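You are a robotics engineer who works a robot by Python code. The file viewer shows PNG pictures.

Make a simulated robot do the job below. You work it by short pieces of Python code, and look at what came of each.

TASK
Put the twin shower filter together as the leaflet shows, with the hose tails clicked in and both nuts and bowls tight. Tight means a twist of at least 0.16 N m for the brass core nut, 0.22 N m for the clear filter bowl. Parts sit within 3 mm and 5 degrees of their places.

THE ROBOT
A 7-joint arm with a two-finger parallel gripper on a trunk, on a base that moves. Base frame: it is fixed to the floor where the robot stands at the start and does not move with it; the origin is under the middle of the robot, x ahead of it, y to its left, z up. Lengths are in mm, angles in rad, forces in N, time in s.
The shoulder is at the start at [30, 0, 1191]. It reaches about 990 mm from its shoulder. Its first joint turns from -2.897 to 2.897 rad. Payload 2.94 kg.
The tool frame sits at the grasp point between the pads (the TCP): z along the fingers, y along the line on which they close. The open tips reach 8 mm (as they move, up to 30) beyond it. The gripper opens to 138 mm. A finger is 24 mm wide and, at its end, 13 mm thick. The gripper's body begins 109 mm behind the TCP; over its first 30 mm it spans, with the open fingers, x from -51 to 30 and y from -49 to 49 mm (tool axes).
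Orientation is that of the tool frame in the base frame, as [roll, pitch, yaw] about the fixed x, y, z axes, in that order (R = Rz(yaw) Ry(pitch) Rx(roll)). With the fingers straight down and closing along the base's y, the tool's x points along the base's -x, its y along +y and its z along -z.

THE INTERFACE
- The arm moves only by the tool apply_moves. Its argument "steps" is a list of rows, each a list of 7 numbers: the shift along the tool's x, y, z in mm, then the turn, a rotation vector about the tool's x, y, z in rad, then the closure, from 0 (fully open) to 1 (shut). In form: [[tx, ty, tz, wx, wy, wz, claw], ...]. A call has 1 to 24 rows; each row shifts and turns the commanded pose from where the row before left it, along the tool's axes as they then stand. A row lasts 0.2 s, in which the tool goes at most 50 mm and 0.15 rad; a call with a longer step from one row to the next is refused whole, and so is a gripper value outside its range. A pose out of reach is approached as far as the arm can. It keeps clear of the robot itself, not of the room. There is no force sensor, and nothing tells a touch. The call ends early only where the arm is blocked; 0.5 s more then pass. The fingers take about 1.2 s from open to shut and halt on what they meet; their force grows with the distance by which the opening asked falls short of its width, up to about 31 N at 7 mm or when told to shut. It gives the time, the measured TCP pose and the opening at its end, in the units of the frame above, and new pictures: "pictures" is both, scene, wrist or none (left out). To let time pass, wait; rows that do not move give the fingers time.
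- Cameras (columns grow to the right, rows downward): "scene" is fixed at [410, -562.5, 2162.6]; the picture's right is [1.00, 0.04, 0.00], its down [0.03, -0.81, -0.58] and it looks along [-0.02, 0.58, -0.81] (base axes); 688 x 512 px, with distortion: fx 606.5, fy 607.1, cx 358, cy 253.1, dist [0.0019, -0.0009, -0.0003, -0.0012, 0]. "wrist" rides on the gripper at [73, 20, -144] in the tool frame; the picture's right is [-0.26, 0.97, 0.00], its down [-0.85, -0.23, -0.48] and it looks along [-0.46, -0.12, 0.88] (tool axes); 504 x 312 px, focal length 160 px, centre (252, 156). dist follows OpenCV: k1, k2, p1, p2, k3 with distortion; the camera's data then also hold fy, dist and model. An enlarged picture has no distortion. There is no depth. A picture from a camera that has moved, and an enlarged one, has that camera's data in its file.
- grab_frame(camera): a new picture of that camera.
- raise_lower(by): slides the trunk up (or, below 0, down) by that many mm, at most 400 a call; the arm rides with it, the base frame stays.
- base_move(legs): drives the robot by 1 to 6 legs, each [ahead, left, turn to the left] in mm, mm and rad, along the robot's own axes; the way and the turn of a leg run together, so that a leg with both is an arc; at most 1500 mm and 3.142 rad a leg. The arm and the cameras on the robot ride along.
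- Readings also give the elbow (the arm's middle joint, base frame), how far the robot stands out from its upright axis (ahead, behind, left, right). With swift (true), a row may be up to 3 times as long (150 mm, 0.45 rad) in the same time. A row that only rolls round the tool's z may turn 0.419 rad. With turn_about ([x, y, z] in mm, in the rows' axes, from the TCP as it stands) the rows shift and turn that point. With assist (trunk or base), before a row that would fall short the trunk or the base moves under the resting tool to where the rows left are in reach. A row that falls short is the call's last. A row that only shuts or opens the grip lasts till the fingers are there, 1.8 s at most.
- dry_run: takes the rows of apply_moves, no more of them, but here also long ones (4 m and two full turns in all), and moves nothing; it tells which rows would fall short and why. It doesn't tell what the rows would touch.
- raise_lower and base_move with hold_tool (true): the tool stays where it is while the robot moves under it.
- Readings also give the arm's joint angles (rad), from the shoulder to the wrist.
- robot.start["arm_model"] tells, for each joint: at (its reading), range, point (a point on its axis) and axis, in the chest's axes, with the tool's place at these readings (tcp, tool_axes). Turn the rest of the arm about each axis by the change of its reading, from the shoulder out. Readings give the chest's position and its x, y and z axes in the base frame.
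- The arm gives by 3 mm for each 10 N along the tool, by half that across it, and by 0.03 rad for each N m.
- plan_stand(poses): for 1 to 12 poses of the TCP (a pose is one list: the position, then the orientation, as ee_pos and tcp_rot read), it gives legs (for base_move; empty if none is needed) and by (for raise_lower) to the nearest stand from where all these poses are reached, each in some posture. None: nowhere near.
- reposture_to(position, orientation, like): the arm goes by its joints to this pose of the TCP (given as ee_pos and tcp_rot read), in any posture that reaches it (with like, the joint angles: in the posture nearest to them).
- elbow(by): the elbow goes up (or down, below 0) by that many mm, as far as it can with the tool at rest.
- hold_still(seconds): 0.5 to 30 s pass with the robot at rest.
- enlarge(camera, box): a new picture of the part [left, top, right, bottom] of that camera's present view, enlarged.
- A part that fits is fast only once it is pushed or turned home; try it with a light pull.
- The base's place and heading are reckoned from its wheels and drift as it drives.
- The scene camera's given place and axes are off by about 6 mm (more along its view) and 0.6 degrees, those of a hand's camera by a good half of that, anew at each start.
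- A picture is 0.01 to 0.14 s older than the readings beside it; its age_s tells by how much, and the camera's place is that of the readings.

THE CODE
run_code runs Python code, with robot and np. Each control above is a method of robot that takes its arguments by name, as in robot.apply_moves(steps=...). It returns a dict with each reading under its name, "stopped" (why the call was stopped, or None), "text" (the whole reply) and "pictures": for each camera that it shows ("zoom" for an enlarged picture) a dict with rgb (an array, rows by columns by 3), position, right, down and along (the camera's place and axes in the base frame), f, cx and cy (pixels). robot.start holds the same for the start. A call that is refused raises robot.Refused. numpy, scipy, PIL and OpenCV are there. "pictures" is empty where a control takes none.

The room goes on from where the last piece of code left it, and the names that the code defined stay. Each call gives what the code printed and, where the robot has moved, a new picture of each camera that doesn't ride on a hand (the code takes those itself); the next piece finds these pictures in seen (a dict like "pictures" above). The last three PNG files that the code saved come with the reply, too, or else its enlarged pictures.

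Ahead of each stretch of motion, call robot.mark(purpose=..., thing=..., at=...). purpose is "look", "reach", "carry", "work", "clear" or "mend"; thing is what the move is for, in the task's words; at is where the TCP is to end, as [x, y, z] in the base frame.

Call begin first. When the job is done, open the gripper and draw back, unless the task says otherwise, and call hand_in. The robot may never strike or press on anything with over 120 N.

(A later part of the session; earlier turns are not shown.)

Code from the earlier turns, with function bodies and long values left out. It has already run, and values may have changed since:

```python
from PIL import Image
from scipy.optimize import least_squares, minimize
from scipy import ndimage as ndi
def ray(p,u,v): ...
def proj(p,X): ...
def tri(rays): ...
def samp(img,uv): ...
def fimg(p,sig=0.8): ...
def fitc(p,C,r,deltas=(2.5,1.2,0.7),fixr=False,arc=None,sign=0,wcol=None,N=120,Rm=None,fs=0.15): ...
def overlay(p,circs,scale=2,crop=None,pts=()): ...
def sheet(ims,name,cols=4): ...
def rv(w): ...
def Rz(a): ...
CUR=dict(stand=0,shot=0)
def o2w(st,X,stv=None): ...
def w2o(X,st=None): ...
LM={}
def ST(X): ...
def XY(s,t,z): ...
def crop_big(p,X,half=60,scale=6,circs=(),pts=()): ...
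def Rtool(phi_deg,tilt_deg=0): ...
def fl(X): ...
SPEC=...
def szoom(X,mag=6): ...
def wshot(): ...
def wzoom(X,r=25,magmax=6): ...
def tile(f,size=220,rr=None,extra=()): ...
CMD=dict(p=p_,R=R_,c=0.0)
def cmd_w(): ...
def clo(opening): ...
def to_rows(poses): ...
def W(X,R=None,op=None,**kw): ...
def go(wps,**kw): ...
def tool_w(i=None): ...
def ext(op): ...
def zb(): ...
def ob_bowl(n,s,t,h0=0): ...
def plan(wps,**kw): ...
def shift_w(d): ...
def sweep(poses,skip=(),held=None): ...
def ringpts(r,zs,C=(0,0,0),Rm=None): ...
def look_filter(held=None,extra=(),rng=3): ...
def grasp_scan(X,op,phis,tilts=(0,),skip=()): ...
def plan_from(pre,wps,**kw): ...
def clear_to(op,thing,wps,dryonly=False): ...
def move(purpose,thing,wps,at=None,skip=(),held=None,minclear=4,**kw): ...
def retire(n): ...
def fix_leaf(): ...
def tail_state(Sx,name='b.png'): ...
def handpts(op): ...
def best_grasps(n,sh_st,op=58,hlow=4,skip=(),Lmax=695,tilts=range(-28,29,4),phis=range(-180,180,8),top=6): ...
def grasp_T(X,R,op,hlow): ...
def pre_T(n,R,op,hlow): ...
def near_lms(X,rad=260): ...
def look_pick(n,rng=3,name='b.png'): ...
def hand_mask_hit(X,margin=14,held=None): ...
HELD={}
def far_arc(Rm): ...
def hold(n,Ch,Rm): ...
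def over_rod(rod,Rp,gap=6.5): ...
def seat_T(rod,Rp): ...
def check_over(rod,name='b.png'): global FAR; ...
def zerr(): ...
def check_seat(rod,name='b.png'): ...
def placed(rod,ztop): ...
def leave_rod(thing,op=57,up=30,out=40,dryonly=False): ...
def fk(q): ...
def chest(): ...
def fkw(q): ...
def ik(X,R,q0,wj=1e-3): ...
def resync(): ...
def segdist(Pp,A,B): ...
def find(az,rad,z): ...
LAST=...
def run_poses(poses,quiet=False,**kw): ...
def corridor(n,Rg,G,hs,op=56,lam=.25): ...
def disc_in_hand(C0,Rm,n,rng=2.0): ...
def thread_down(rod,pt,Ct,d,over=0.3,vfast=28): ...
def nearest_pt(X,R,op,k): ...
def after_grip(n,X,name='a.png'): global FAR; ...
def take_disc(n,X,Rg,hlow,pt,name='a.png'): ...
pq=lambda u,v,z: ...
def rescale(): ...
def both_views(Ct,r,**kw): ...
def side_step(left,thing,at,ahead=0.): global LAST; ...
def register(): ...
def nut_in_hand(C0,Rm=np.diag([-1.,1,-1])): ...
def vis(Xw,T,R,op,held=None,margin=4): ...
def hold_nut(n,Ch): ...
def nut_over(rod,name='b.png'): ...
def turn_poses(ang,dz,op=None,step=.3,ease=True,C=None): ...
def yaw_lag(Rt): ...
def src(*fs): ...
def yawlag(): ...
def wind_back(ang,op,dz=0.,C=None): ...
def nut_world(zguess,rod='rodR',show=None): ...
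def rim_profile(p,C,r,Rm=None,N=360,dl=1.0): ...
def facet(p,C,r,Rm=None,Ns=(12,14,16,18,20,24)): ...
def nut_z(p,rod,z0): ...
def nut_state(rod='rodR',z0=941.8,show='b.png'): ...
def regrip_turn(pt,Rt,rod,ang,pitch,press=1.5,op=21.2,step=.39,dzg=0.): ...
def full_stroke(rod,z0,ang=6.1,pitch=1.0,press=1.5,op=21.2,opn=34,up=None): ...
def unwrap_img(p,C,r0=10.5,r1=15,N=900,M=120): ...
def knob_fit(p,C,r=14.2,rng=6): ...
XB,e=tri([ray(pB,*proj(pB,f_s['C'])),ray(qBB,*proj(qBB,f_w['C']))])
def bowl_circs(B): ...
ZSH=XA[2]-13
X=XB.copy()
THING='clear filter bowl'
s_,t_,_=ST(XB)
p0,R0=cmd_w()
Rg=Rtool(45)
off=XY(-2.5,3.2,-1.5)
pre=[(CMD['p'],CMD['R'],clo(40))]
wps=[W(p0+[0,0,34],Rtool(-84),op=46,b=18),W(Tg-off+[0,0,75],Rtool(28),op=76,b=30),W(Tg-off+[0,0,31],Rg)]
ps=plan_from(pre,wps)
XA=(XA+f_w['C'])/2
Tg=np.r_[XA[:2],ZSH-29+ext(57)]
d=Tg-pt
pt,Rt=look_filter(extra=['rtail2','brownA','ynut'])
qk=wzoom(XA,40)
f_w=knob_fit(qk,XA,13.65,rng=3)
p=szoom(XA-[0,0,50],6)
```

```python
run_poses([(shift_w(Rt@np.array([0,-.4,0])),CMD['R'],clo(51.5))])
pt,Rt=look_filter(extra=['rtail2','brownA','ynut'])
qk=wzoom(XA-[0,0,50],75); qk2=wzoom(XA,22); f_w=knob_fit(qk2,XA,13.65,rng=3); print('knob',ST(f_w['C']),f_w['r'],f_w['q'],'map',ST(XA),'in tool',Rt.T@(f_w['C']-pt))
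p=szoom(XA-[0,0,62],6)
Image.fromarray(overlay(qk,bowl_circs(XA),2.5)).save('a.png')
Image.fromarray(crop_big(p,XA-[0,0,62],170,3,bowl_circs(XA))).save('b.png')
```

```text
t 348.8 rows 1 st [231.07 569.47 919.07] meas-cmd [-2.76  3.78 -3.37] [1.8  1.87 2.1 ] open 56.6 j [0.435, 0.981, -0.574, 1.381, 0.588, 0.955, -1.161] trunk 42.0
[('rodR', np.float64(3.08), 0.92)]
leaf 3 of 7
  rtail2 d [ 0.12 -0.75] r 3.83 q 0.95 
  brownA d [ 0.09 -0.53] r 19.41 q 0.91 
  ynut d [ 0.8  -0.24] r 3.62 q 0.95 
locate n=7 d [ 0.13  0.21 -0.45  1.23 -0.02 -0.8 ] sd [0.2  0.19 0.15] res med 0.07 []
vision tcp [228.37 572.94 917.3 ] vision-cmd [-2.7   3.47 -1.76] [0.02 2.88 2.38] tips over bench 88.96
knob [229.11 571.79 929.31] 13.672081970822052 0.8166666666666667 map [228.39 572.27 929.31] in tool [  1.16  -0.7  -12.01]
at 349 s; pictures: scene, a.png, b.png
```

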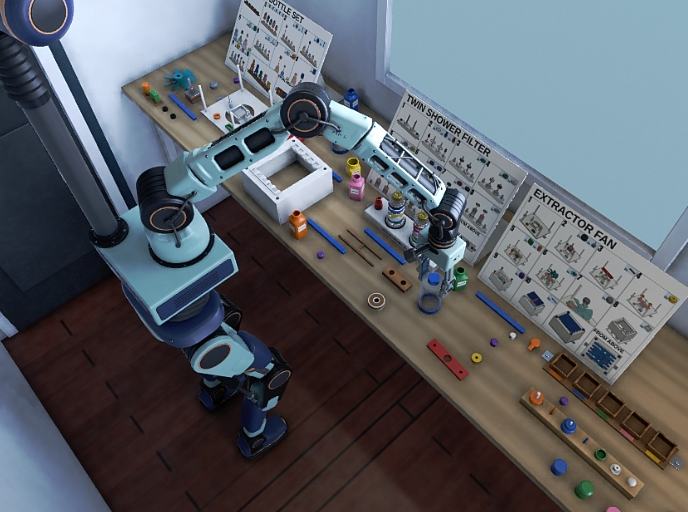

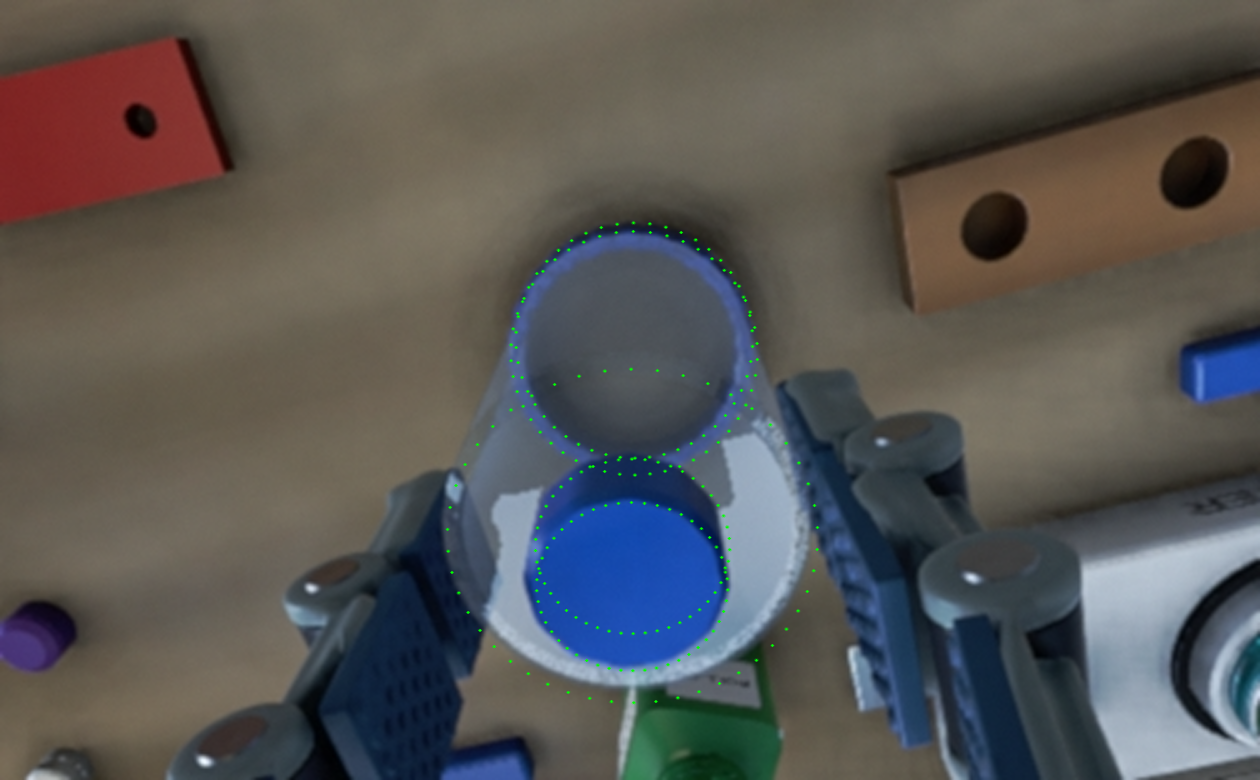

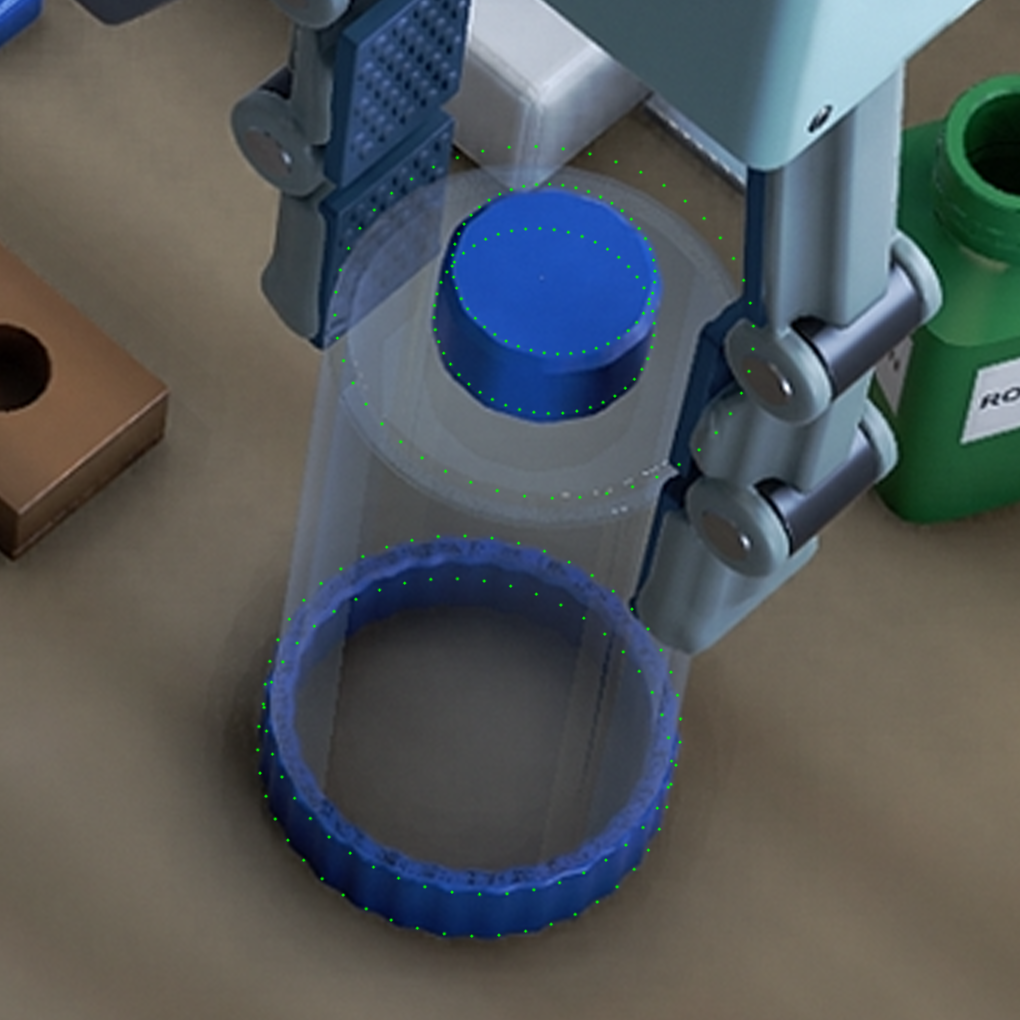

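```python
def ring_sil(p,C,ax=np.array([0,0,1.]),r=29.5,h=12.,deltas=(2.5,1.4,.9),w=(-1,-.2,1.2),arc=None,fixr=False):
    """outer silhouette of the blue ring; C bottom centre (moves in the ring's plane)."""
    img=fimg(p)@np.array(w,float); img=img[...,None]; C=np.array(C,float); ax=ax/np.linalg.norm(ax)
    e1=np.cross(ax,[0,1,0.]); e1/=np.linalg.norm(e1); e2=np.cross(ax,e1); ang=np.linspace(0,2*np.pi,160,endpoint=False); U=np.cos(ang)[:,None]*e1+np.sin(ang)[:,None]*e2
    for dl in deltas:
        top=((p['position']-(C+r*U))*U).sum(1)<0; ds=np.linspace(-dl,dl,41)
        P=C+(top*h)[:,None,None]*ax+(r+ds)[None,:,None]*U[:,None,:]
        s=-np.gradient(samp(img,proj(p,P))[...,0] if samp(img,proj(p,P)).ndim==3 else samp(img,proj(p,P)),ds,axis=1); s=ndi.gaussian_filter1d(s,1.5,axis=1)
        i=s.argmax(1); b=s.max(1); ok=(i>1)&(i<39)&(b>.3*np.percentile(b,70))
        Q=(r+ds[i][ok])[:,None]*np.stack([np.cos(ang[ok]),np.sin(ang[ok])],-1)
        f=lambda x:np.hypot(Q[:,0]-x[0],Q[:,1]-x[1])-(r if fixr else x[2])
        x=least_squares(f,[0,0,r],loss='soft_l1',f_scale=.5).x; x=least_squares(f,x,loss='cauchy',f_scale=.3).x
        res=f(x); C=C+x[0]*e1+x[1]*e2; r=r if fixr else x[2]
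    return dict(C=C,r=r,q=float((np.abs(res)<.5).sum()/len(ang)),p=p,Rm=None)
Cb=np.r_[XA[:2],zb()]; qr=wzoom(Cb+[0,0,6],36); p=szoom(Cb+[0,0,20],6)
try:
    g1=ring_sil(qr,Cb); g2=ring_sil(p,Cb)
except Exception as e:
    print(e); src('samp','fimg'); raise
for g in (g1,g2): print(ST(g['C']),round(g['r'],2),g['q'])
X,e=tri([ray(qr,*proj(qr,g1['C'])),ray(p,*proj(p,g2['C']))]); print('tri',ST(X),e,'in tool',Rt.T@(g1['C']-pt),Rt.T@(g2['C']-pt))
gi=fitc(qr,g1['C']+[0,0,12],25.7,deltas=(1.5,1,.7),wcol=(-1,-.2,1.2),fs=.25); print('inner',ST(gi['C']),gi['r'],gi['q'])
sheet([tile(g1,600,extra=[(g1['C']+[0,0,12],g1['r']),gi]),tile(g2,600,rr=42,extra=[(g2['C']+[0,0,12],g2['r'])])],'b.png',2)
```

```text
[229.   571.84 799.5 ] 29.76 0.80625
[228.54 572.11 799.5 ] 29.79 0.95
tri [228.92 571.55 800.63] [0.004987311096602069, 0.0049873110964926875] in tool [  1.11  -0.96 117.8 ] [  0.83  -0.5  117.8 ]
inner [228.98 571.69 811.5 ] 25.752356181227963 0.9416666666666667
at 349 s; pictures: b.png
```

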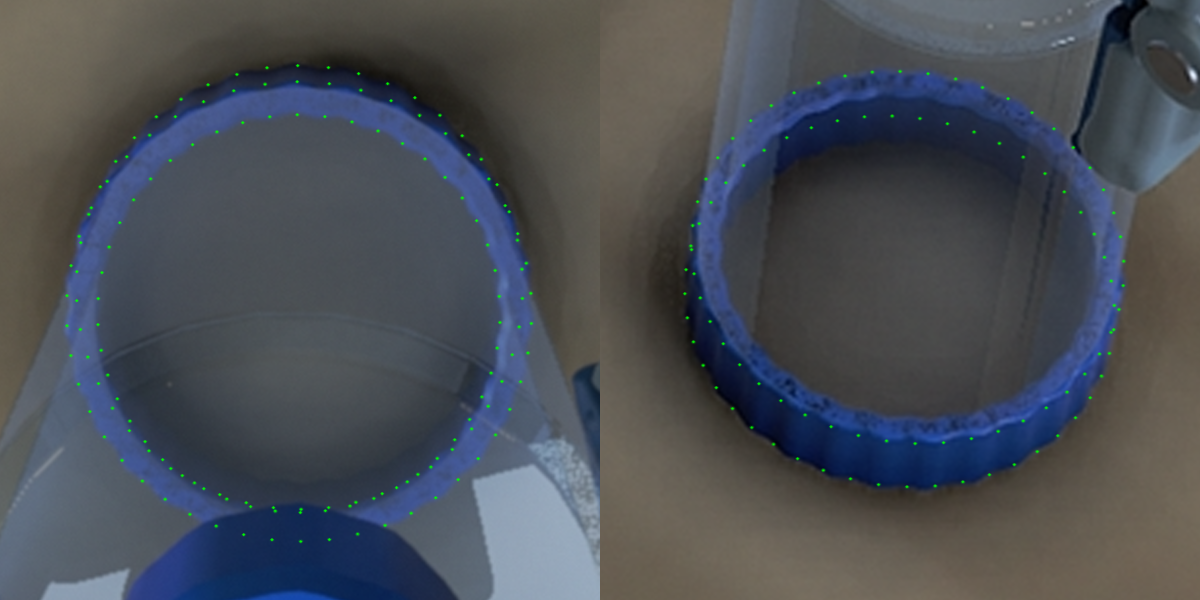

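```python
def hold_bowl(n,Ck,Cr):
    Ck=np.array(Ck,float); Cr=np.array(Cr,float); Rm=np.diag([-1.,1,-1]); HELD.clear()
    pts=np.vstack([ringpts(r_,[0,12,40,70,100],Cr,Rm) for r_ in (30,25.7)]+[ringpts(15,[0],Ck,Rm)])
    HELD.update(n=n,Ch=Ck+(Cr-Ck)*(15-Ck[2])/(Cr[2]-Ck[2]),Ck=Ck,Cr=Cr,Rm=Rm,pts=pts); retire(n)
hold_bowl('bowlA',[1.3,-.7,-12.4],[1.2,-.85,117.4]); print(HELD['pts'][:,2].min(),HELD['pts'][:,2].max())
p0,R0=cmd_w(); Rp=Rtool(200); off=XY(-1.5,3.5,-1.5)
T=np.r_[LM['rodR'][:2],929]-Rp@HELD['Cr']-off
wps=[W(np.r_[p0[:2],T[2]+34],Rtool(100),b=70),W(T+[0,0,34],Rtool(193),b=14),W(T,Rp,v=14)]
ps=plan(wps); print(len(ps),sweep(ps,held=(57,HELD['pts'])),sweep(ps[:-3],held=(57,HELD['pts'])))
print(robot.dry_run(steps=to_rows(ps[::-1][::2][::-1]))['text'])
low=(ps[-1][0]-[0,0,92],ps[-1][1],CMD['c']); tp=[(low[0],low[1]@Rz(a),CMD['c']) for a in np.linspace(.6,6.6,11)]
print(robot.dry_run(steps=to_rows(ps[::-1][::4][::-1]+[low]+tp))['text'])
print([np.round(ST(o2w(CUR['stand'],x[0]))).tolist() for x in ps])
```

```text
-12.4 117.4
24 [('stackR', (6.7, 23)), ('nutR', (8.7, 23)), ('rodR', (15.6, 23)), ('holder', (40.1, 0))] [('nutR', (24.3, 20)), ('rodR', (27.0, 20)), ('stackR', (38.7, 20)), ('holder', (40.1, 0))]
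every row is in reach
every row is in reach
[[231.0, 569.0, 928.0], [231.0, 569.0, 944.0], [231.0, 569.0, 964.0], [231.0, 569.0, 984.0], [231.0, 569.0, 1002.0], [231.0, 570.0, 1020.0], [229.0, 571.0, 1038.0], [223.0, 575.0, 1055.0], [211.0, 584.0, 1070.0], [202.0, 592.0, 1077.0], [192.0, 599.0, 1080.0], [182.0, 606.0, 1082.0], [172.0, 614.0, 1082.0], [163.0, 621.0, 1082.0], [153.0, 629.0, 1082.0], [143.0, 636.0, 1082.0], [133.0, 644.0, 1082.0], [122.0, 652.0, 1082.0], [110.0, 661.0, 1082.0], [97.0, 671.0, 1082.0], [88.0, 678.0, 1080.0], [84.0, 681.0, 1071.0], [84.0, 681.0, 1057.0], [84.0, 681.0, 1048.0]]
at 349 s; pictures: scene
```

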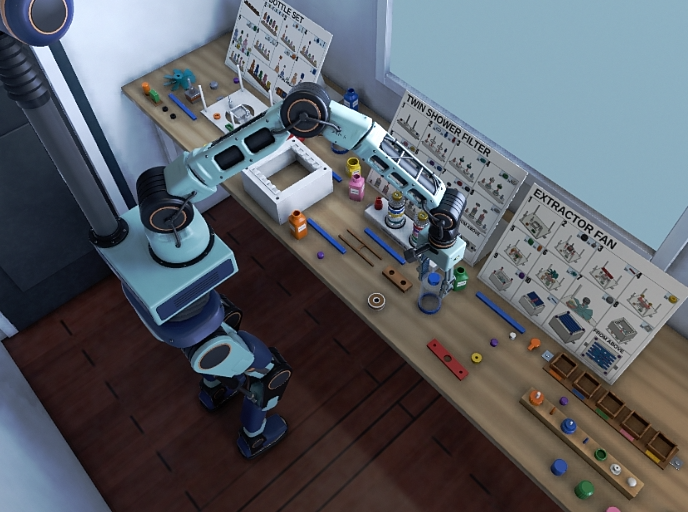

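```python
move('carry',THING,wps,at=T-[0,0,95],held=(57,HELD['pts']))
def bowl_state(rod,show='b.png',upd=True):
    pt,Rt=look_filter(held=HELD['pts'] if LAST['opening']<61 else None,extra=['btail2','rtail2'])
    Ck=pt+Rt@HELD['Ck']; Cr=pt+Rt@HELD['Cr']; ax=Ck-Cr; ax/=np.linalg.norm(ax)
    qk=wzoom(Ck,22); fk=fitc(qk,Ck,13.65,deltas=(2.,1.,.7),fs=.25); pk=szoom(Ck,6); fks=fitc(pk,Ck,13.65,deltas=(2.,1.,.7),fs=.25)
    qr=wzoom(Cr+[0,0,6],36); p=szoom(Cr+[0,0,10],6); g1=ring_sil(qr,Cr,ax,r=29.77,fixr=True); g2=ring_sil(p,Cr,ax,r=29.77,fixr=True)
    X,e=tri([ray(qr,*proj(qr,g1['C'])),ray(p,*proj(p,g2['C']))])
    print('  knob wrist',ST(fk['C']),'q %.2f'%fk['q'],'scene',ST(fks['C']),'q %.2f'%fks['q'],'in tool',Rt.T@(fk['C']-pt))
    print('  rim wrist',ST(g1['C']),'q %.2f'%g1['q'],'scene',ST(g2['C']),'q %.2f'%g2['q'],'tri',ST(X),'e %.2f'%e[0],'in tool',Rt.T@(g1['C']-pt),Rt.T@(g2['C']-pt))
    print('  rod',ST(LM[rod]),'axis tilt',ST(ax)[:2]*1e3)
    if show: sheet([tile(g1,600,extra=[(g1['C']+12*ax,29.77)]),tile(g2,600,rr=50,extra=[(g2['C']+12*ax,29.77)])],show,2)
    return pt,Rt,fk,g1,g2
pt,Rt,fk,g1,g2=bowl_state('rodR')
```

```text
carry 24 [('stackR', (6.7, 23)), ('nutR', (8.7, 23)), ('rodR', (15.6, 23)), ('holder', (40.1, 0))]
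t 354.1 rows 24 st [  83.59  681.13 1047.9 ] meas-cmd [-2.13  4.33 -2.1 ] [8.74 1.23 3.85] open 56.6 j [0.695, 0.75, 0.375, 1.295, -0.269, 1.143, -3.021] trunk 42.0
[]
leaf 14 of 14
  btail2 d [ 1.05 -0.58] r 3.97 q 1.00 
locate n=15 d [-0.28  0.81 -0.51  0.83  0.47  0.8 ] sd [0.26 0.27 0.21] res med 0.04 []
vision tcp [  82.38  686.99 1046.8 ] vision-cmd [-1.2   5.86 -1.1 ] [5.4  6.36 3.84] tips over bench 218.46
  knob wrist [  82.44  688.42 1059.21] q 0.74 scene [  82.99  687.88 1059.21] q 0.72 in tool [  1.35  -0.64 -12.4 ]
  rim wrist [ 81.32 689.01 929.41] q 0.57 scene [ 81.3  688.98 929.41] q 0.78 tri [ 81.3  689.   929.38] e 0.01 in tool [  1.13  -0.87 117.4 ] [  1.09  -0.87 117.4 ]
  rod [ 81.83 686.08 938.17] axis tilt [ 7.75 -5.17]
at 354 s; pictures: scene, b.png
```

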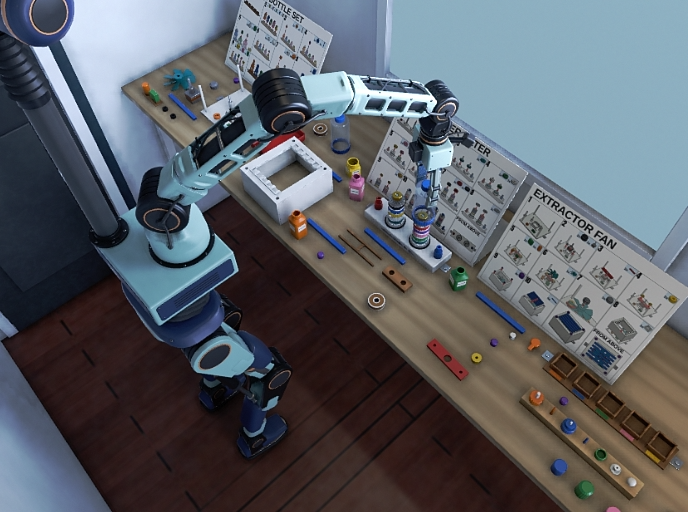

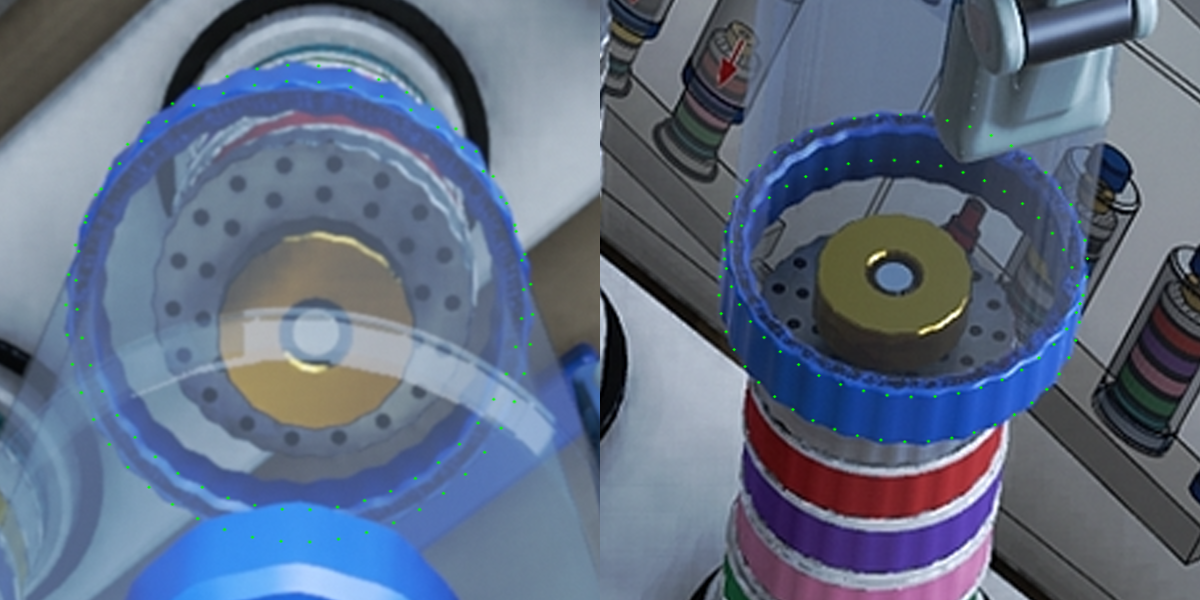

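```python
def bowl_target(pt,Rt,rod,zrim,ktilt=.7,Xr=None):
    p0,R0=cmd_w(); ax=Rt@(HELD['Ck']-HELD['Cr']); ax/=np.linalg.norm(ax); w=np.cross(ax,[0,0,1.])*ktilt; dR=rv(w)
    Rn=dR@Rt; want=np.r_[LM[rod][:2],zrim]-Rn@HELD['Cr']; return p0+(want-pt),dR@R0
HELD['Cr']=np.array([1.12,-.87,117.4]); HELD['Ck']=np.array([1.35,-.64,-12.4])
T1,R1=bowl_target(pt,Rt,'rodR',926); T2,R2=bowl_target(pt,Rt,'rodR',846.5)
move('carry',THING,[W(T1,R1,v=5,b=2),W(T2,R2,v=22)],at=T2-[0,0,10],held=(57,HELD['pts']),skip=('stackR','bossR','nutR','rodR'))
pt,Rt,fk,g1,g2=bowl_state('rodR')
```

```text
carry 6 [('plate', (20.0, 5)), ('btail2', (25.7, 5)), ('bsock', (25.9, 5)), ('stackL', (33.9, 5))]
t 355.7 rows 6 st [ 83.38 678.58 965.  ] meas-cmd [-1.55  4.35 -3.5 ] [4.52 5.73 2.83] open 56.6 j [0.754, 0.874, 0.466, 1.372, -0.422, 0.995, -2.922] trunk 42.0
[('rodL', np.float64(3.09), 0.47)]
leaf 14 of 14
  btail2 d [1.65 0.35] r 3.98 q 1.00 
locate n=15 d [-0.97  0.81  0.76  1.02  1.23 -1.26] sd [0.19 0.21 0.16] res med 0.03 []
vision tcp [ 82.33 683.58 962.74] vision-cmd [-1.05  5.01 -2.26] [2.28 6.67 3.67] tips over bench 134.39
  knob wrist [ 83.13 686.02 975.14] q 0.91 scene [ 82.84 685.   975.14] q 0.75 in tool [  2.53  -0.3  -12.4 ]
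  rim wrist [ 82.06 685.09 845.34] q 0.52 scene [ 82.14 685.25 845.34] q 0.65 tri [ 82.15 685.14 845.5 ] e 0.06 in tool [  1.37  -0.86 117.4 ] [  1.55  -0.86 117.4 ]
  rod [ 81.83 686.08 938.17] axis tilt [2.91 1.75]
at 356 s; pictures: scene, b.png
```

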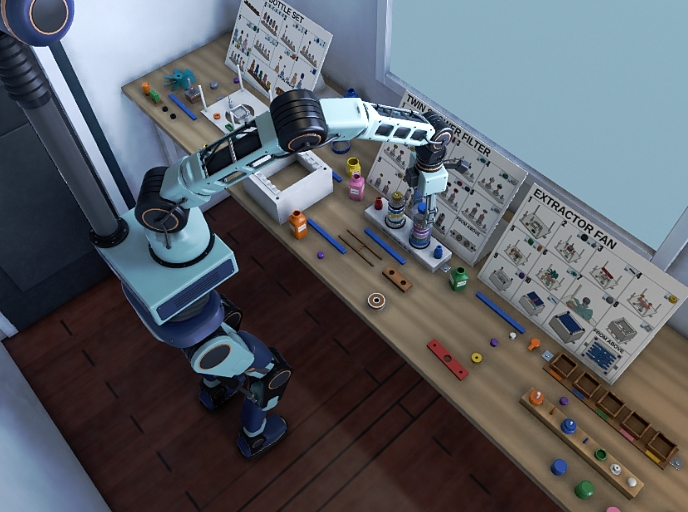

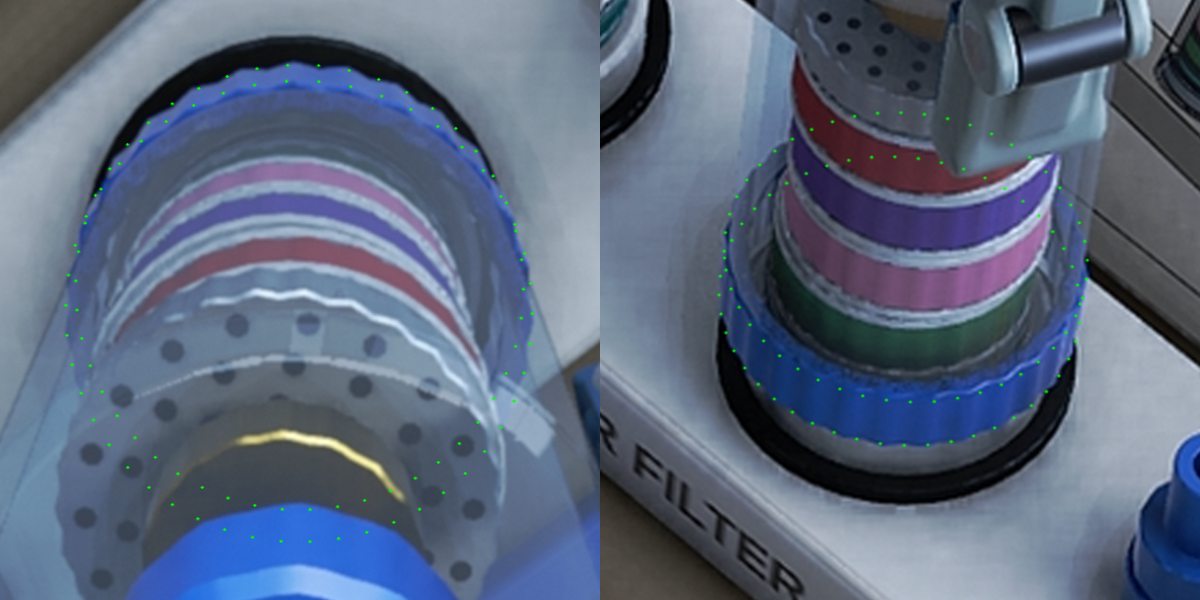

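```python
HELD['Cr']=np.array([1.3,-.87,117.4]); HELD['Ch']=np.array([1.4,-.7,15.])
d=XY(81.75-82.1,686.08-685.15,0)*1.15
go([W(cmd_w()[0]+d+[0,0,-2.5],v=3,b=1.5),W(cmd_w()[0]+d+[0,0,-9],v=3.5)])
pt,Rt,fk,g1,g2=bowl_state('rodR'); print('lag',yawlag())
```

```text
t 356.5 rows 3 st [ 82.98 679.64 956.  ] meas-cmd [-3.88  4.06  0.  ] [7.28 4.65 2.84] open 56.6 j [0.75, 0.887, 0.463, 1.37, -0.426, 0.986, -2.918] trunk 42.0
[]
leaf 14 of 14
  btail2 d [ 0.48 -1.16] r 4.03 q 1.00 
locate n=15 d [ 0.4   1.   -0.4   0.35 -0.07 -0.01] sd [0.19 0.21 0.16] res med 0.02 []
vision tcp [ 81.83 684.4  957.  ] vision-cmd [-1.15  4.76  1.01] [2.7  7.66 3.58] tips over bench 128.66
  knob wrist [ 81.97 685.86 969.4 ] q 0.80 scene [ 82.14 685.94 969.4 ] q 0.74 in tool [  1.37  -0.5  -12.4 ]
  rim wrist [ 81.8  686.05 839.6 ] q 0.51 scene [ 81.62 686.29 839.6 ] q 0.63 tri [ 81.81 686.1  839.93] e 0.04 in tool [  1.61  -0.58 117.4 ] [  1.75  -0.84 117.4 ]
  rod [ 81.83 686.08 938.17] axis tilt [3.31 0.06]
lag (np.float64(2.8357377068794407), array([0.13, 5.62, 0.  ]))
at 357 s; pictures: scene, b.png
```

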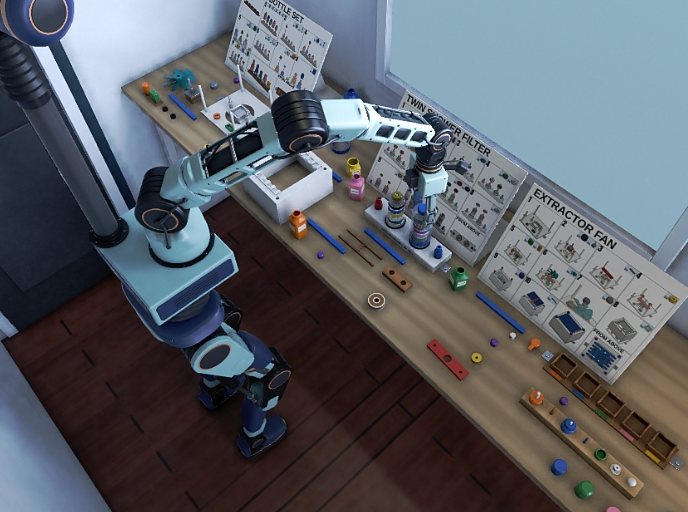

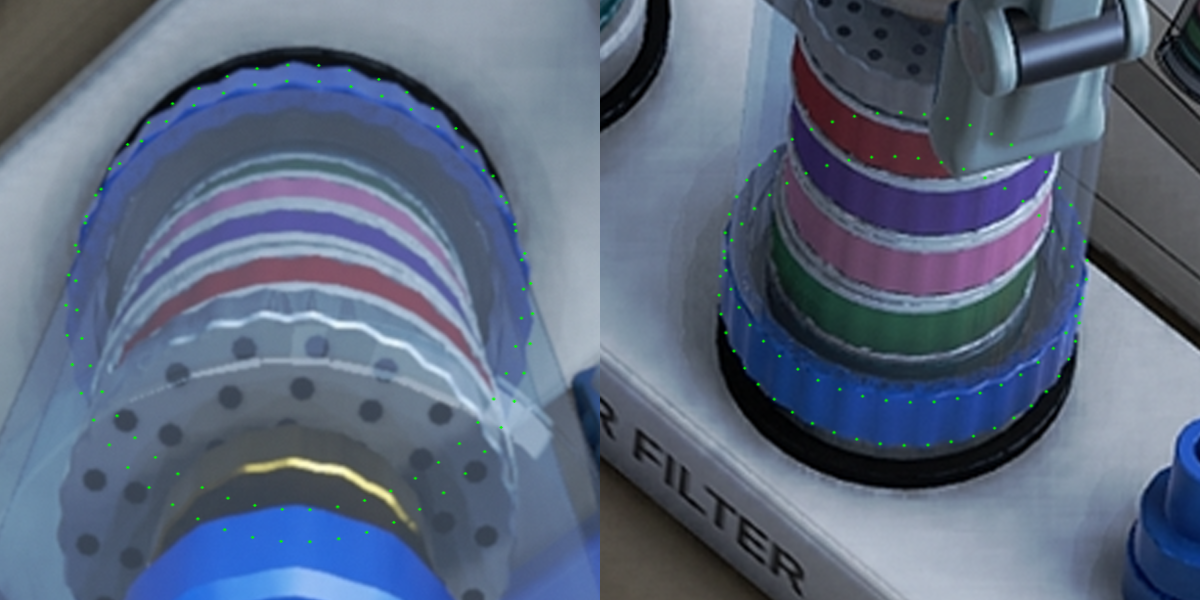

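```python
HELD['Cr']=np.array([1.5,-.75,117.4]); HELD['Ch']=np.array([1.45,-.65,15.]); HELD['Ck']=np.array([1.37,-.55,-12.4])
def knob_phase(fk,Rt):
    ph=facet(fk['p'],fk['C'],fk['r'],Ns=(12,))[12]; yaw=np.degrees(np.arctan2(Rt[1,0],Rt[0,0])); print('  knob facet world',ph,'in hand %.1f'%((ph[1]-yaw)%30)); return ph
knob_phase(fk,Rt)
robot.mark(purpose='work',thing=THING,at=fl(CMD['p']-[0,0,3]))
run_poses(turn_poses(2.4,-0.8,step=.3)); TURNED=2.4; print('lag',yawlag())
pt,Rt,fk,g1,g2=bowl_state('rodR'); knob_phase(fk,Rt)
```

```text
knob facet world (0.122, 1.8) in hand 11.6
t 358.7 rows 9 st [ 81.95 682.42 955.18] meas-cmd [-2.52  4.14  0.62] [ 8.94  0.39 13.85] open 56.6 j [0.424, 0.845, -0.063, 1.356, 0.058, 0.942, -0.829] trunk 42.0
lag (np.float64(13.852218963692362), array([1.14, 4.7 , 0.62]))
[('rodL', np.float64(3.07), 1.0)]
leaf 6 of 6
  btail2 d [-0.59 -1.  ] r 3.97 q 1.00 
  rtail2 d [-0.35 -0.6 ] r 3.95 q 0.98 
locate n=9 d [ 0.61  0.24  0.31 -0.37 -1.03  1.18] sd [0.19 0.17 0.18] res med 0.03 []
vision tcp [ 80.63 687.26 955.96] vision-cmd [-1.32  4.84  0.78] [ 5.17  4.6  12.31] tips over bench 127.62
  knob wrist [ 81.77 686.18 968.36] q 0.81 scene [ 81.78 686.   968.36] q 0.64 in tool [  1.36  -0.77 -12.4 ]
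  rim wrist [ 81.83 686.21 838.56] q 0.54 scene [ 81.84 686.34 838.56] q 0.63 tri [ 81.85 686.23 838.66] e 0.05 in tool [  1.54  -0.56 117.4 ] [  1.43  -0.61 117.4 ]
  rod [ 81.83 686.08 938.17] axis tilt [-3.29 -1.58]
  knob facet world (0.123, 15.7) in hand 12.5
at 359 s; pictures: scene, b.png
```

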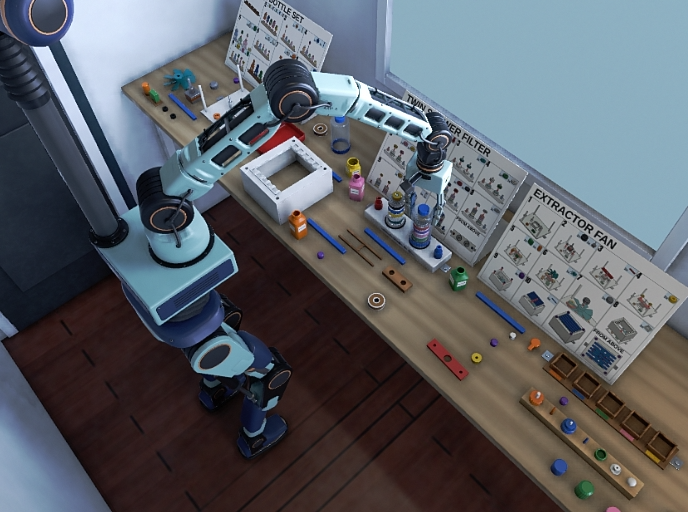

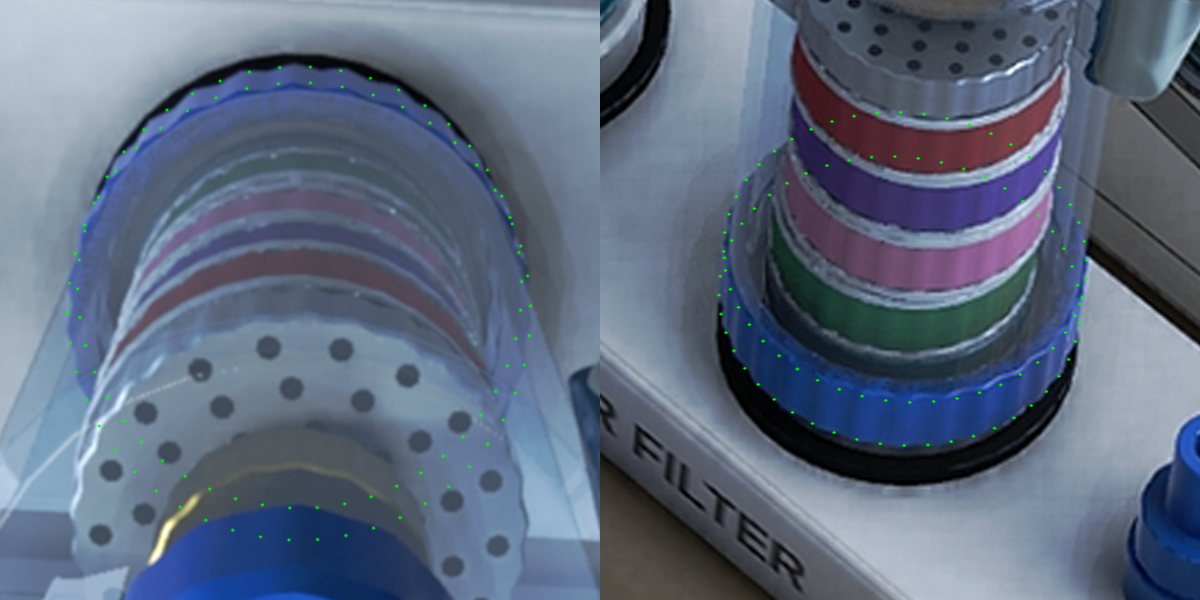

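```python
run_poses(turn_poses(4.1,-0.9,step=.35)); TURNED+=4.1; print('lag',yawlag(),LAST["joints allow a turn about the tool's z of"])
pt,Rt,fk,g1,g2=bowl_state('rodR'); knob_phase(fk,Rt)
```

```text
t 361.7 rows 13 st [ 82.64 679.69 954.29] meas-cmd [-2.83  4.88 -0.69] [6.65 5.27 3.65] open 56.6 j [-0.042, 1.047, -0.899, 1.365, 0.845, 1.136, 2.815] trunk 42.0
lag (np.float64(3.6484257330955097), array([ 1.45,  5.45, -0.69])) [0.349, -6.283]
[('rodR', np.float64(8.37), 0.37)]
leaf 14 of 14
  btail2 d [0.54 0.5 ] r 4.01 q 1.00 
locate n=15 d [-0.6   0.09  1.02  0.42 -0.38 -1.65] sd [0.2  0.2  0.18] res med 0.03 []
vision tcp [ 81.54 684.71 954.35] vision-cmd [-1.09  5.02  0.05] [0.51 7.77 2.6 ] tips over bench 126.00
  knob wrist [ 82.05 686.01 966.74] q 0.77 scene [ 82.66 686.43 966.74] q 0.58 in tool [  1.3   -0.38 -12.4 ]
  rim wrist [ 81.75 686.02 836.94] q 0.53 scene [ 81.76 686.28 836.94] q 0.64 tri [ 81.86 686.08 837.26] e 0.04 in tool [  1.53  -0.66 117.4 ] [  1.74  -0.81 117.4 ]
  rod [ 81.83 686.08 938.17] axis tilt [2.27 0.92]
  knob facet world (0.09, 19.3) in hand 11.6
at 362 s; pictures: scene, b.png
```

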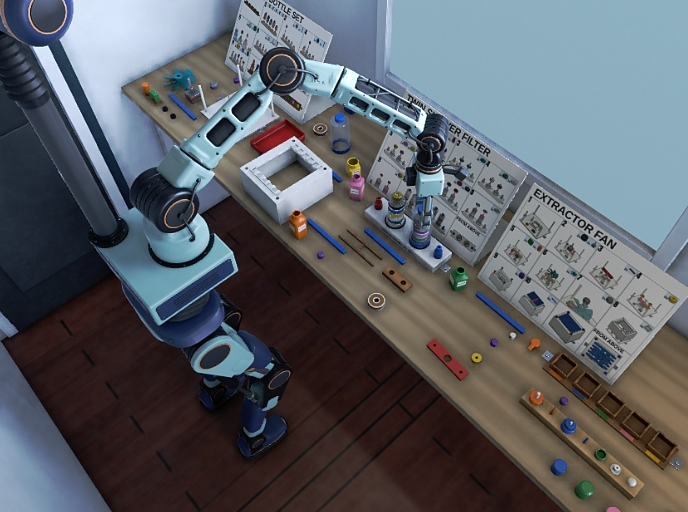

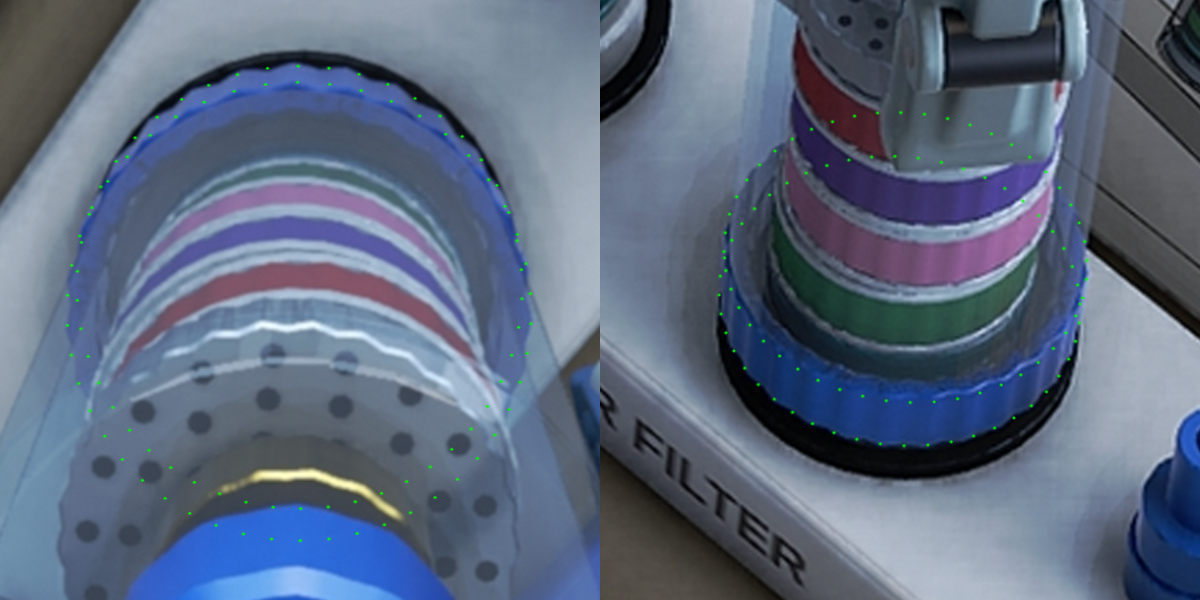

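```python
def bowl_back(rod,ang,up,opn=68):
    robot.mark(purpose='work',thing=THING,at=fl(CMD['p']))
    zr=(tool_w()[0]+tool_w()[1]@HELD['Cr'])[2]
    wind_back(ang,opn,dz=up); print('lag',yawlag())
    wshot(); pt,Rt=look_filter(held=None,extra=['btail2','rtail2'])
    HELD['Cr']=Rt.T@(np.r_[LM[rod][:2],zr]-pt); HELD['Ck']=Rt.T@(np.r_[LM[rod][:2],zr+129.8]-pt)
    r=bowl_state(rod,show='a.png'); knob_phase(r[2],r[1]); return r
def bowl_turn(pt,Rt,rod,ang,pitch,press,op):
    Ch=np.array([.3,-.55,15.]); d=np.r_[(LM[rod]-(pt+Rt@Ch))[:2],0]; print('centre by',ST(d))
    HELD['Cr']=HELD['Cr']-Rt.T@d; HELD['Ck']=HELD['Ck']-Rt.T@d; HELD['Ch']=Ch
    regrip_turn(pt,Rt,rod,ang,pitch,press=press,op=op,step=.36); print('lag',yawlag(),LAST["joints allow a turn about the tool's z of"])
    r=bowl_state(rod); knob_phase(r[2],r[1]); return r
r=bowl_back('rodR',6.5,2.2)
pt,Rt,fk,g1,g2=bowl_turn(r[0],r[1],'rodR',6.5,2.5,.8,52.5); TURNED+=6.5
```

```text
t 366.1 rows 19 st [ 82.98 679.64 956.5 ] meas-cmd [-2.96  4.7  -2.8 ] [-1.13 -1.82  8.84] open 68.3 j [0.75, 0.89, 0.469, 1.375, -0.449, 0.981, -2.906] trunk 42.0
lag (np.float64(8.844821483904601), array([ 1.23,  5.42, -2.8 ]))
[('rodR', np.float64(3.65), 0.25)]
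leaf 14 of 14
  btail2 d [ 1.12 -0.74] r 3.99 q 1.00 
locate n=15 d [-0.04  1.43  0.62  0.17  0.49 -0.75] sd [0.19 0.21 0.16] res med 0.03 []
vision tcp [ 81.74 684.53 954.33] vision-cmd [-1.24  4.89 -2.16] [ 1.07 -2.8   8.61] tips over bench 127.24
[('rodR', np.float64(3.88), 0.28)]
leaf 14 of 14
  btail2 d [ 1.12 -0.74] r 3.99 q 1.00 
locate n=15 d [-0.04  1.43  0.62  0.17  0.5  -0.75] sd [0.19 0.21 0.16] res med 0.03 []
vision tcp [ 81.74 684.53 954.33] vision-cmd [-1.24  4.89 -2.17] [ 1.07 -2.8   8.6 ] tips over bench 127.24
  knob wrist [ 82.02 685.8  966.74] q 0.74 scene [ 81.79 685.91 966.74] q 0.72 in tool [  1.29  -0.15 -12.41]
  rim wrist [ 81.8  686.05 836.94] q 0.51 scene [ 81.77 686.27 836.94] q 0.62 tri [ 81.87 686.11 837.2 ] e 0.02 in tool [  1.19  -1.62 117.38] [  1.37  -1.75 117.38]
  rod [ 81.83 686.08 938.17] axis tilt [-0.  0.]
  knob facet world (0.116, 18.9) in hand 28.4
centre by [0.33 1.08 0.  ]
t 370.6 rows 21 st [ 83.15 680.66 953.11] meas-cmd [-3.39  2.12 -3.11] [4.33 5.93 4.65] open 58.1 j [-0.04, 1.049, -0.894, 1.367, 0.845, 1.129, 2.815] trunk 42.0
lag (np.float64(4.64780485469317), array([-0.9 ,  3.9 , -3.11])) [0.349, -6.283]
[('rodR', np.float64(3.79), 0.3)]
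leaf 9 of 14
  btail2 d [ 1.78 -0.36] r 3.98 q 1.00 
locate n=10 d [-1.13  1.58  1.14  0.68 -0.39  1.82] sd [0.23 0.25 0.18] res med 0.04 []
vision tcp [ 81.52 684.66 950.86] vision-cmd [-1.62  4.   -2.25] [-0.89  8.2   6.84] tips over bench 122.65
  knob wrist [ 81.65 685.69 963.27] q 0.72 scene [ 81.16 686.3  963.27] q 0.49 in tool [  0.84  -0.51 -12.42]
  rim wrist [ 81.55 685.92 833.46] q 0.53 scene [ 81.25 686.84 833.47] q 0.62 tri [ 81.81 686.11 834.69] e 0.01 in tool [  1.55  -0.83 117.39] [  2.1   -1.63 117.38]
  rod [ 81.83 686.08 938.17] axis tilt [10.35  0.13]
  knob facet world (0.124, 7.8) in hand 29.8
at 371 s; pictures: scene, a.png, b.png
```

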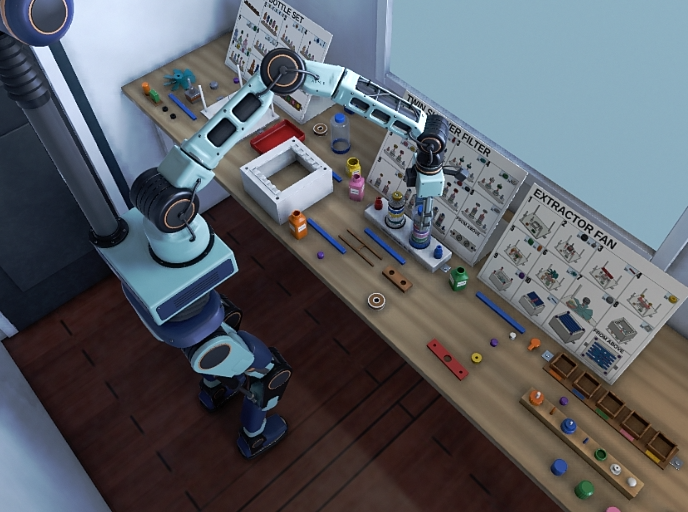

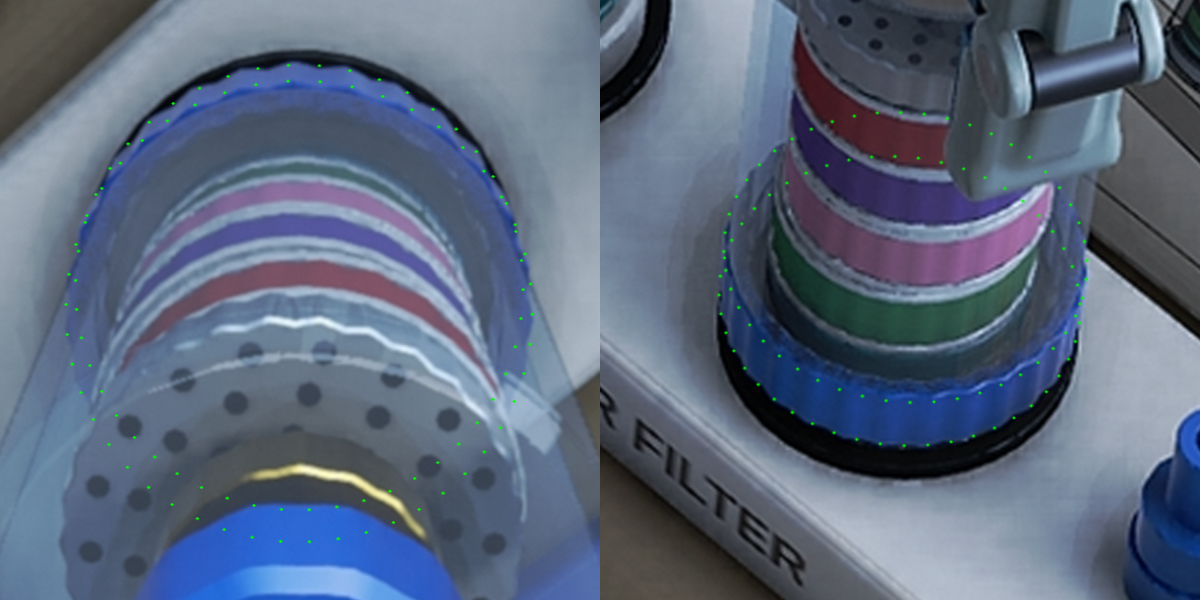

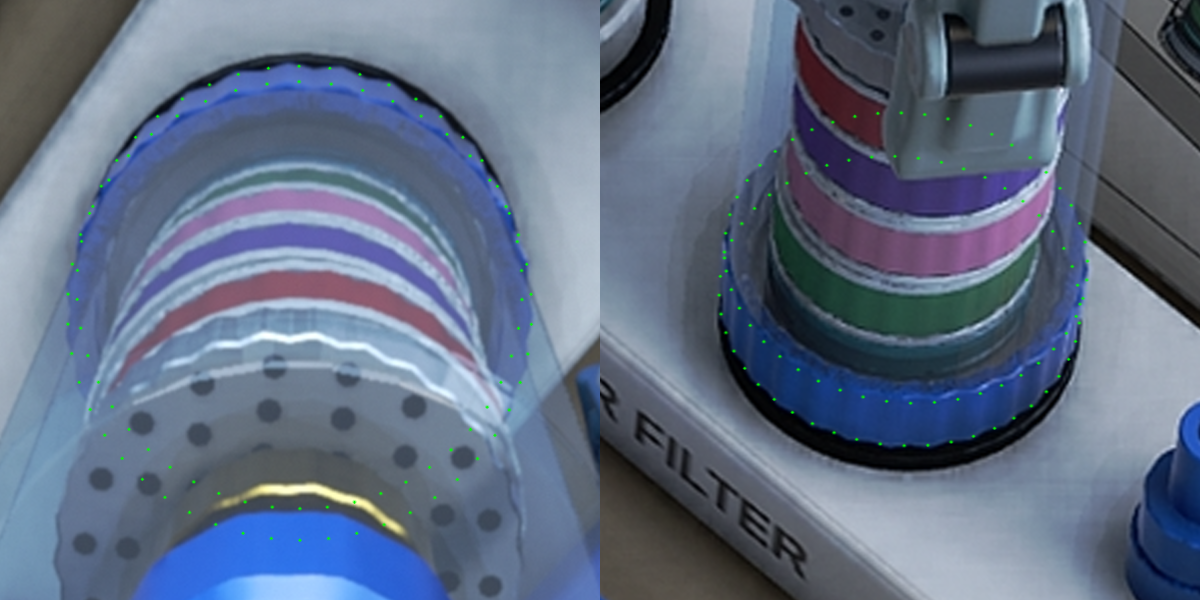

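```python
def set_bowl(pt,Rt,rod,zr):
    HELD['Cr']=Rt.T@(np.r_[LM[rod][:2],zr]-pt); HELD['Ck']=Rt.T@(np.r_[LM[rod][:2],zr+129.8]-pt)
set_bowl(pt,Rt,'rodR',834.65)
r=bowl_back('rodR',6.55,1.2)
pt,Rt,fk,g1,g2=bowl_turn(r[0],r[1],'rodR',5.2,2.45,.3,52.5); TURNED+=5.2
```

```text
t 375.1 rows 19 st [ 83.29 680.75 954.31] meas-cmd [-3.75  4.51 -2.01] [ 1.49  2.18 14.84] open 68.5 j [0.768, 0.904, 0.499, 1.367, -0.473, 0.988, -2.948] trunk 42.0
lag (np.float64(14.843631540007786), array([ 0.54,  5.84, -2.01]))
[('rodR', np.float64(2.83), 0.38)]
leaf 14 of 14
  btail2 d [0.45 0.58] r 3.98 q 1.00 
locate n=15 d [-0.45 -0.01  0.3  -0.06  0.41 -1.77] sd [0.18 0.21 0.15] res med 0.02 []
vision tcp [ 82.32 686.19 952.81] vision-cmd [-0.96  5.44 -1.5 ] [ 2.71  0.85 13.41] tips over bench 125.74
[('rodR', np.float64(2.85), 0.33)]
leaf 14 of 14
  btail2 d [0.45 0.58] r 3.98 q 1.00 
locate n=15 d [-0.45 -0.01  0.31 -0.07  0.41 -1.77] sd [0.18 0.21 0.15] res med 0.02 []
vision tcp [ 82.32 686.19 952.81] vision-cmd [-0.96  5.44 -1.5 ] [ 2.71  0.84 13.41] tips over bench 125.74
  knob wrist [ 81.94 686.16 964.45] q 0.78 scene [ 82.03 685.7  964.45] q 0.88 in tool [ -0.15  -0.28 -11.65]
  rim wrist [ 81.79 686.05 834.65] q 0.54 scene [ 81.9  686.11 834.65] q 0.62 tri [ 81.85 686.08 834.68] e 0.06 in tool [ -0.5   -1.04 118.15] [ -0.41  -0.96 118.15]
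  rod [ 81.83 686.08 938.17] axis tilt [-0.01  0.  ]
  knob facet world (0.095, 7.6) in hand 14.0
centre by [-0.17 -0.58  0.  ]
t 379.1 rows 17 st [ 83.31 680.78 951.98] meas-cmd [-2.21  4.2  -3.58] [4.7  4.93 3.65] open 57.3 j [0.094, 0.944, -0.625, 1.363, 0.588, 1.023, 1.6] trunk 42.0
lag (np.float64(3.6456553359882373), array([ 1.41,  4.53, -3.58])) [1.571, -5.411]
[('rodL', np.float64(3.05), 1.0), ('rodR', np.float64(9.47), 0.42)]
leaf 12 of 12
  rtail2 d [-0.38 -0.52] r 4.15 q 0.85 
locate n=14 d [ 0.12  0.36 -0.54 -0.3  -0.2  -0.01] sd [0.23 0.17 0.11] res med 0.03 []
vision tcp [ 82.05 686.76 950.51] vision-cmd [-1.25  5.98 -1.47] [2.74 5.53 5.98] tips over bench 122.23
  knob wrist [ 81.44 687.11 962.16] q 0.88 scene [ 81.78 685.95 962.16] q 0.62 in tool [  0.66  -0.24 -11.65]
  rim wrist [ 81.93 685.96 832.36] q 0.55 scene [ 81.72 686.24 832.36] q 0.60 tri [ 81.88 686.04 832.7 ] e 0.01 in tool [ -0.45  -0.64 118.15] [ -0.1   -0.61 118.15]
  rod [ 81.83 686.08 938.17] axis tilt [2.25 4.87]
  knob facet world (0.142, 11.0) in hand 15.7
at 379 s; pictures: scene, a.png, b.png
```

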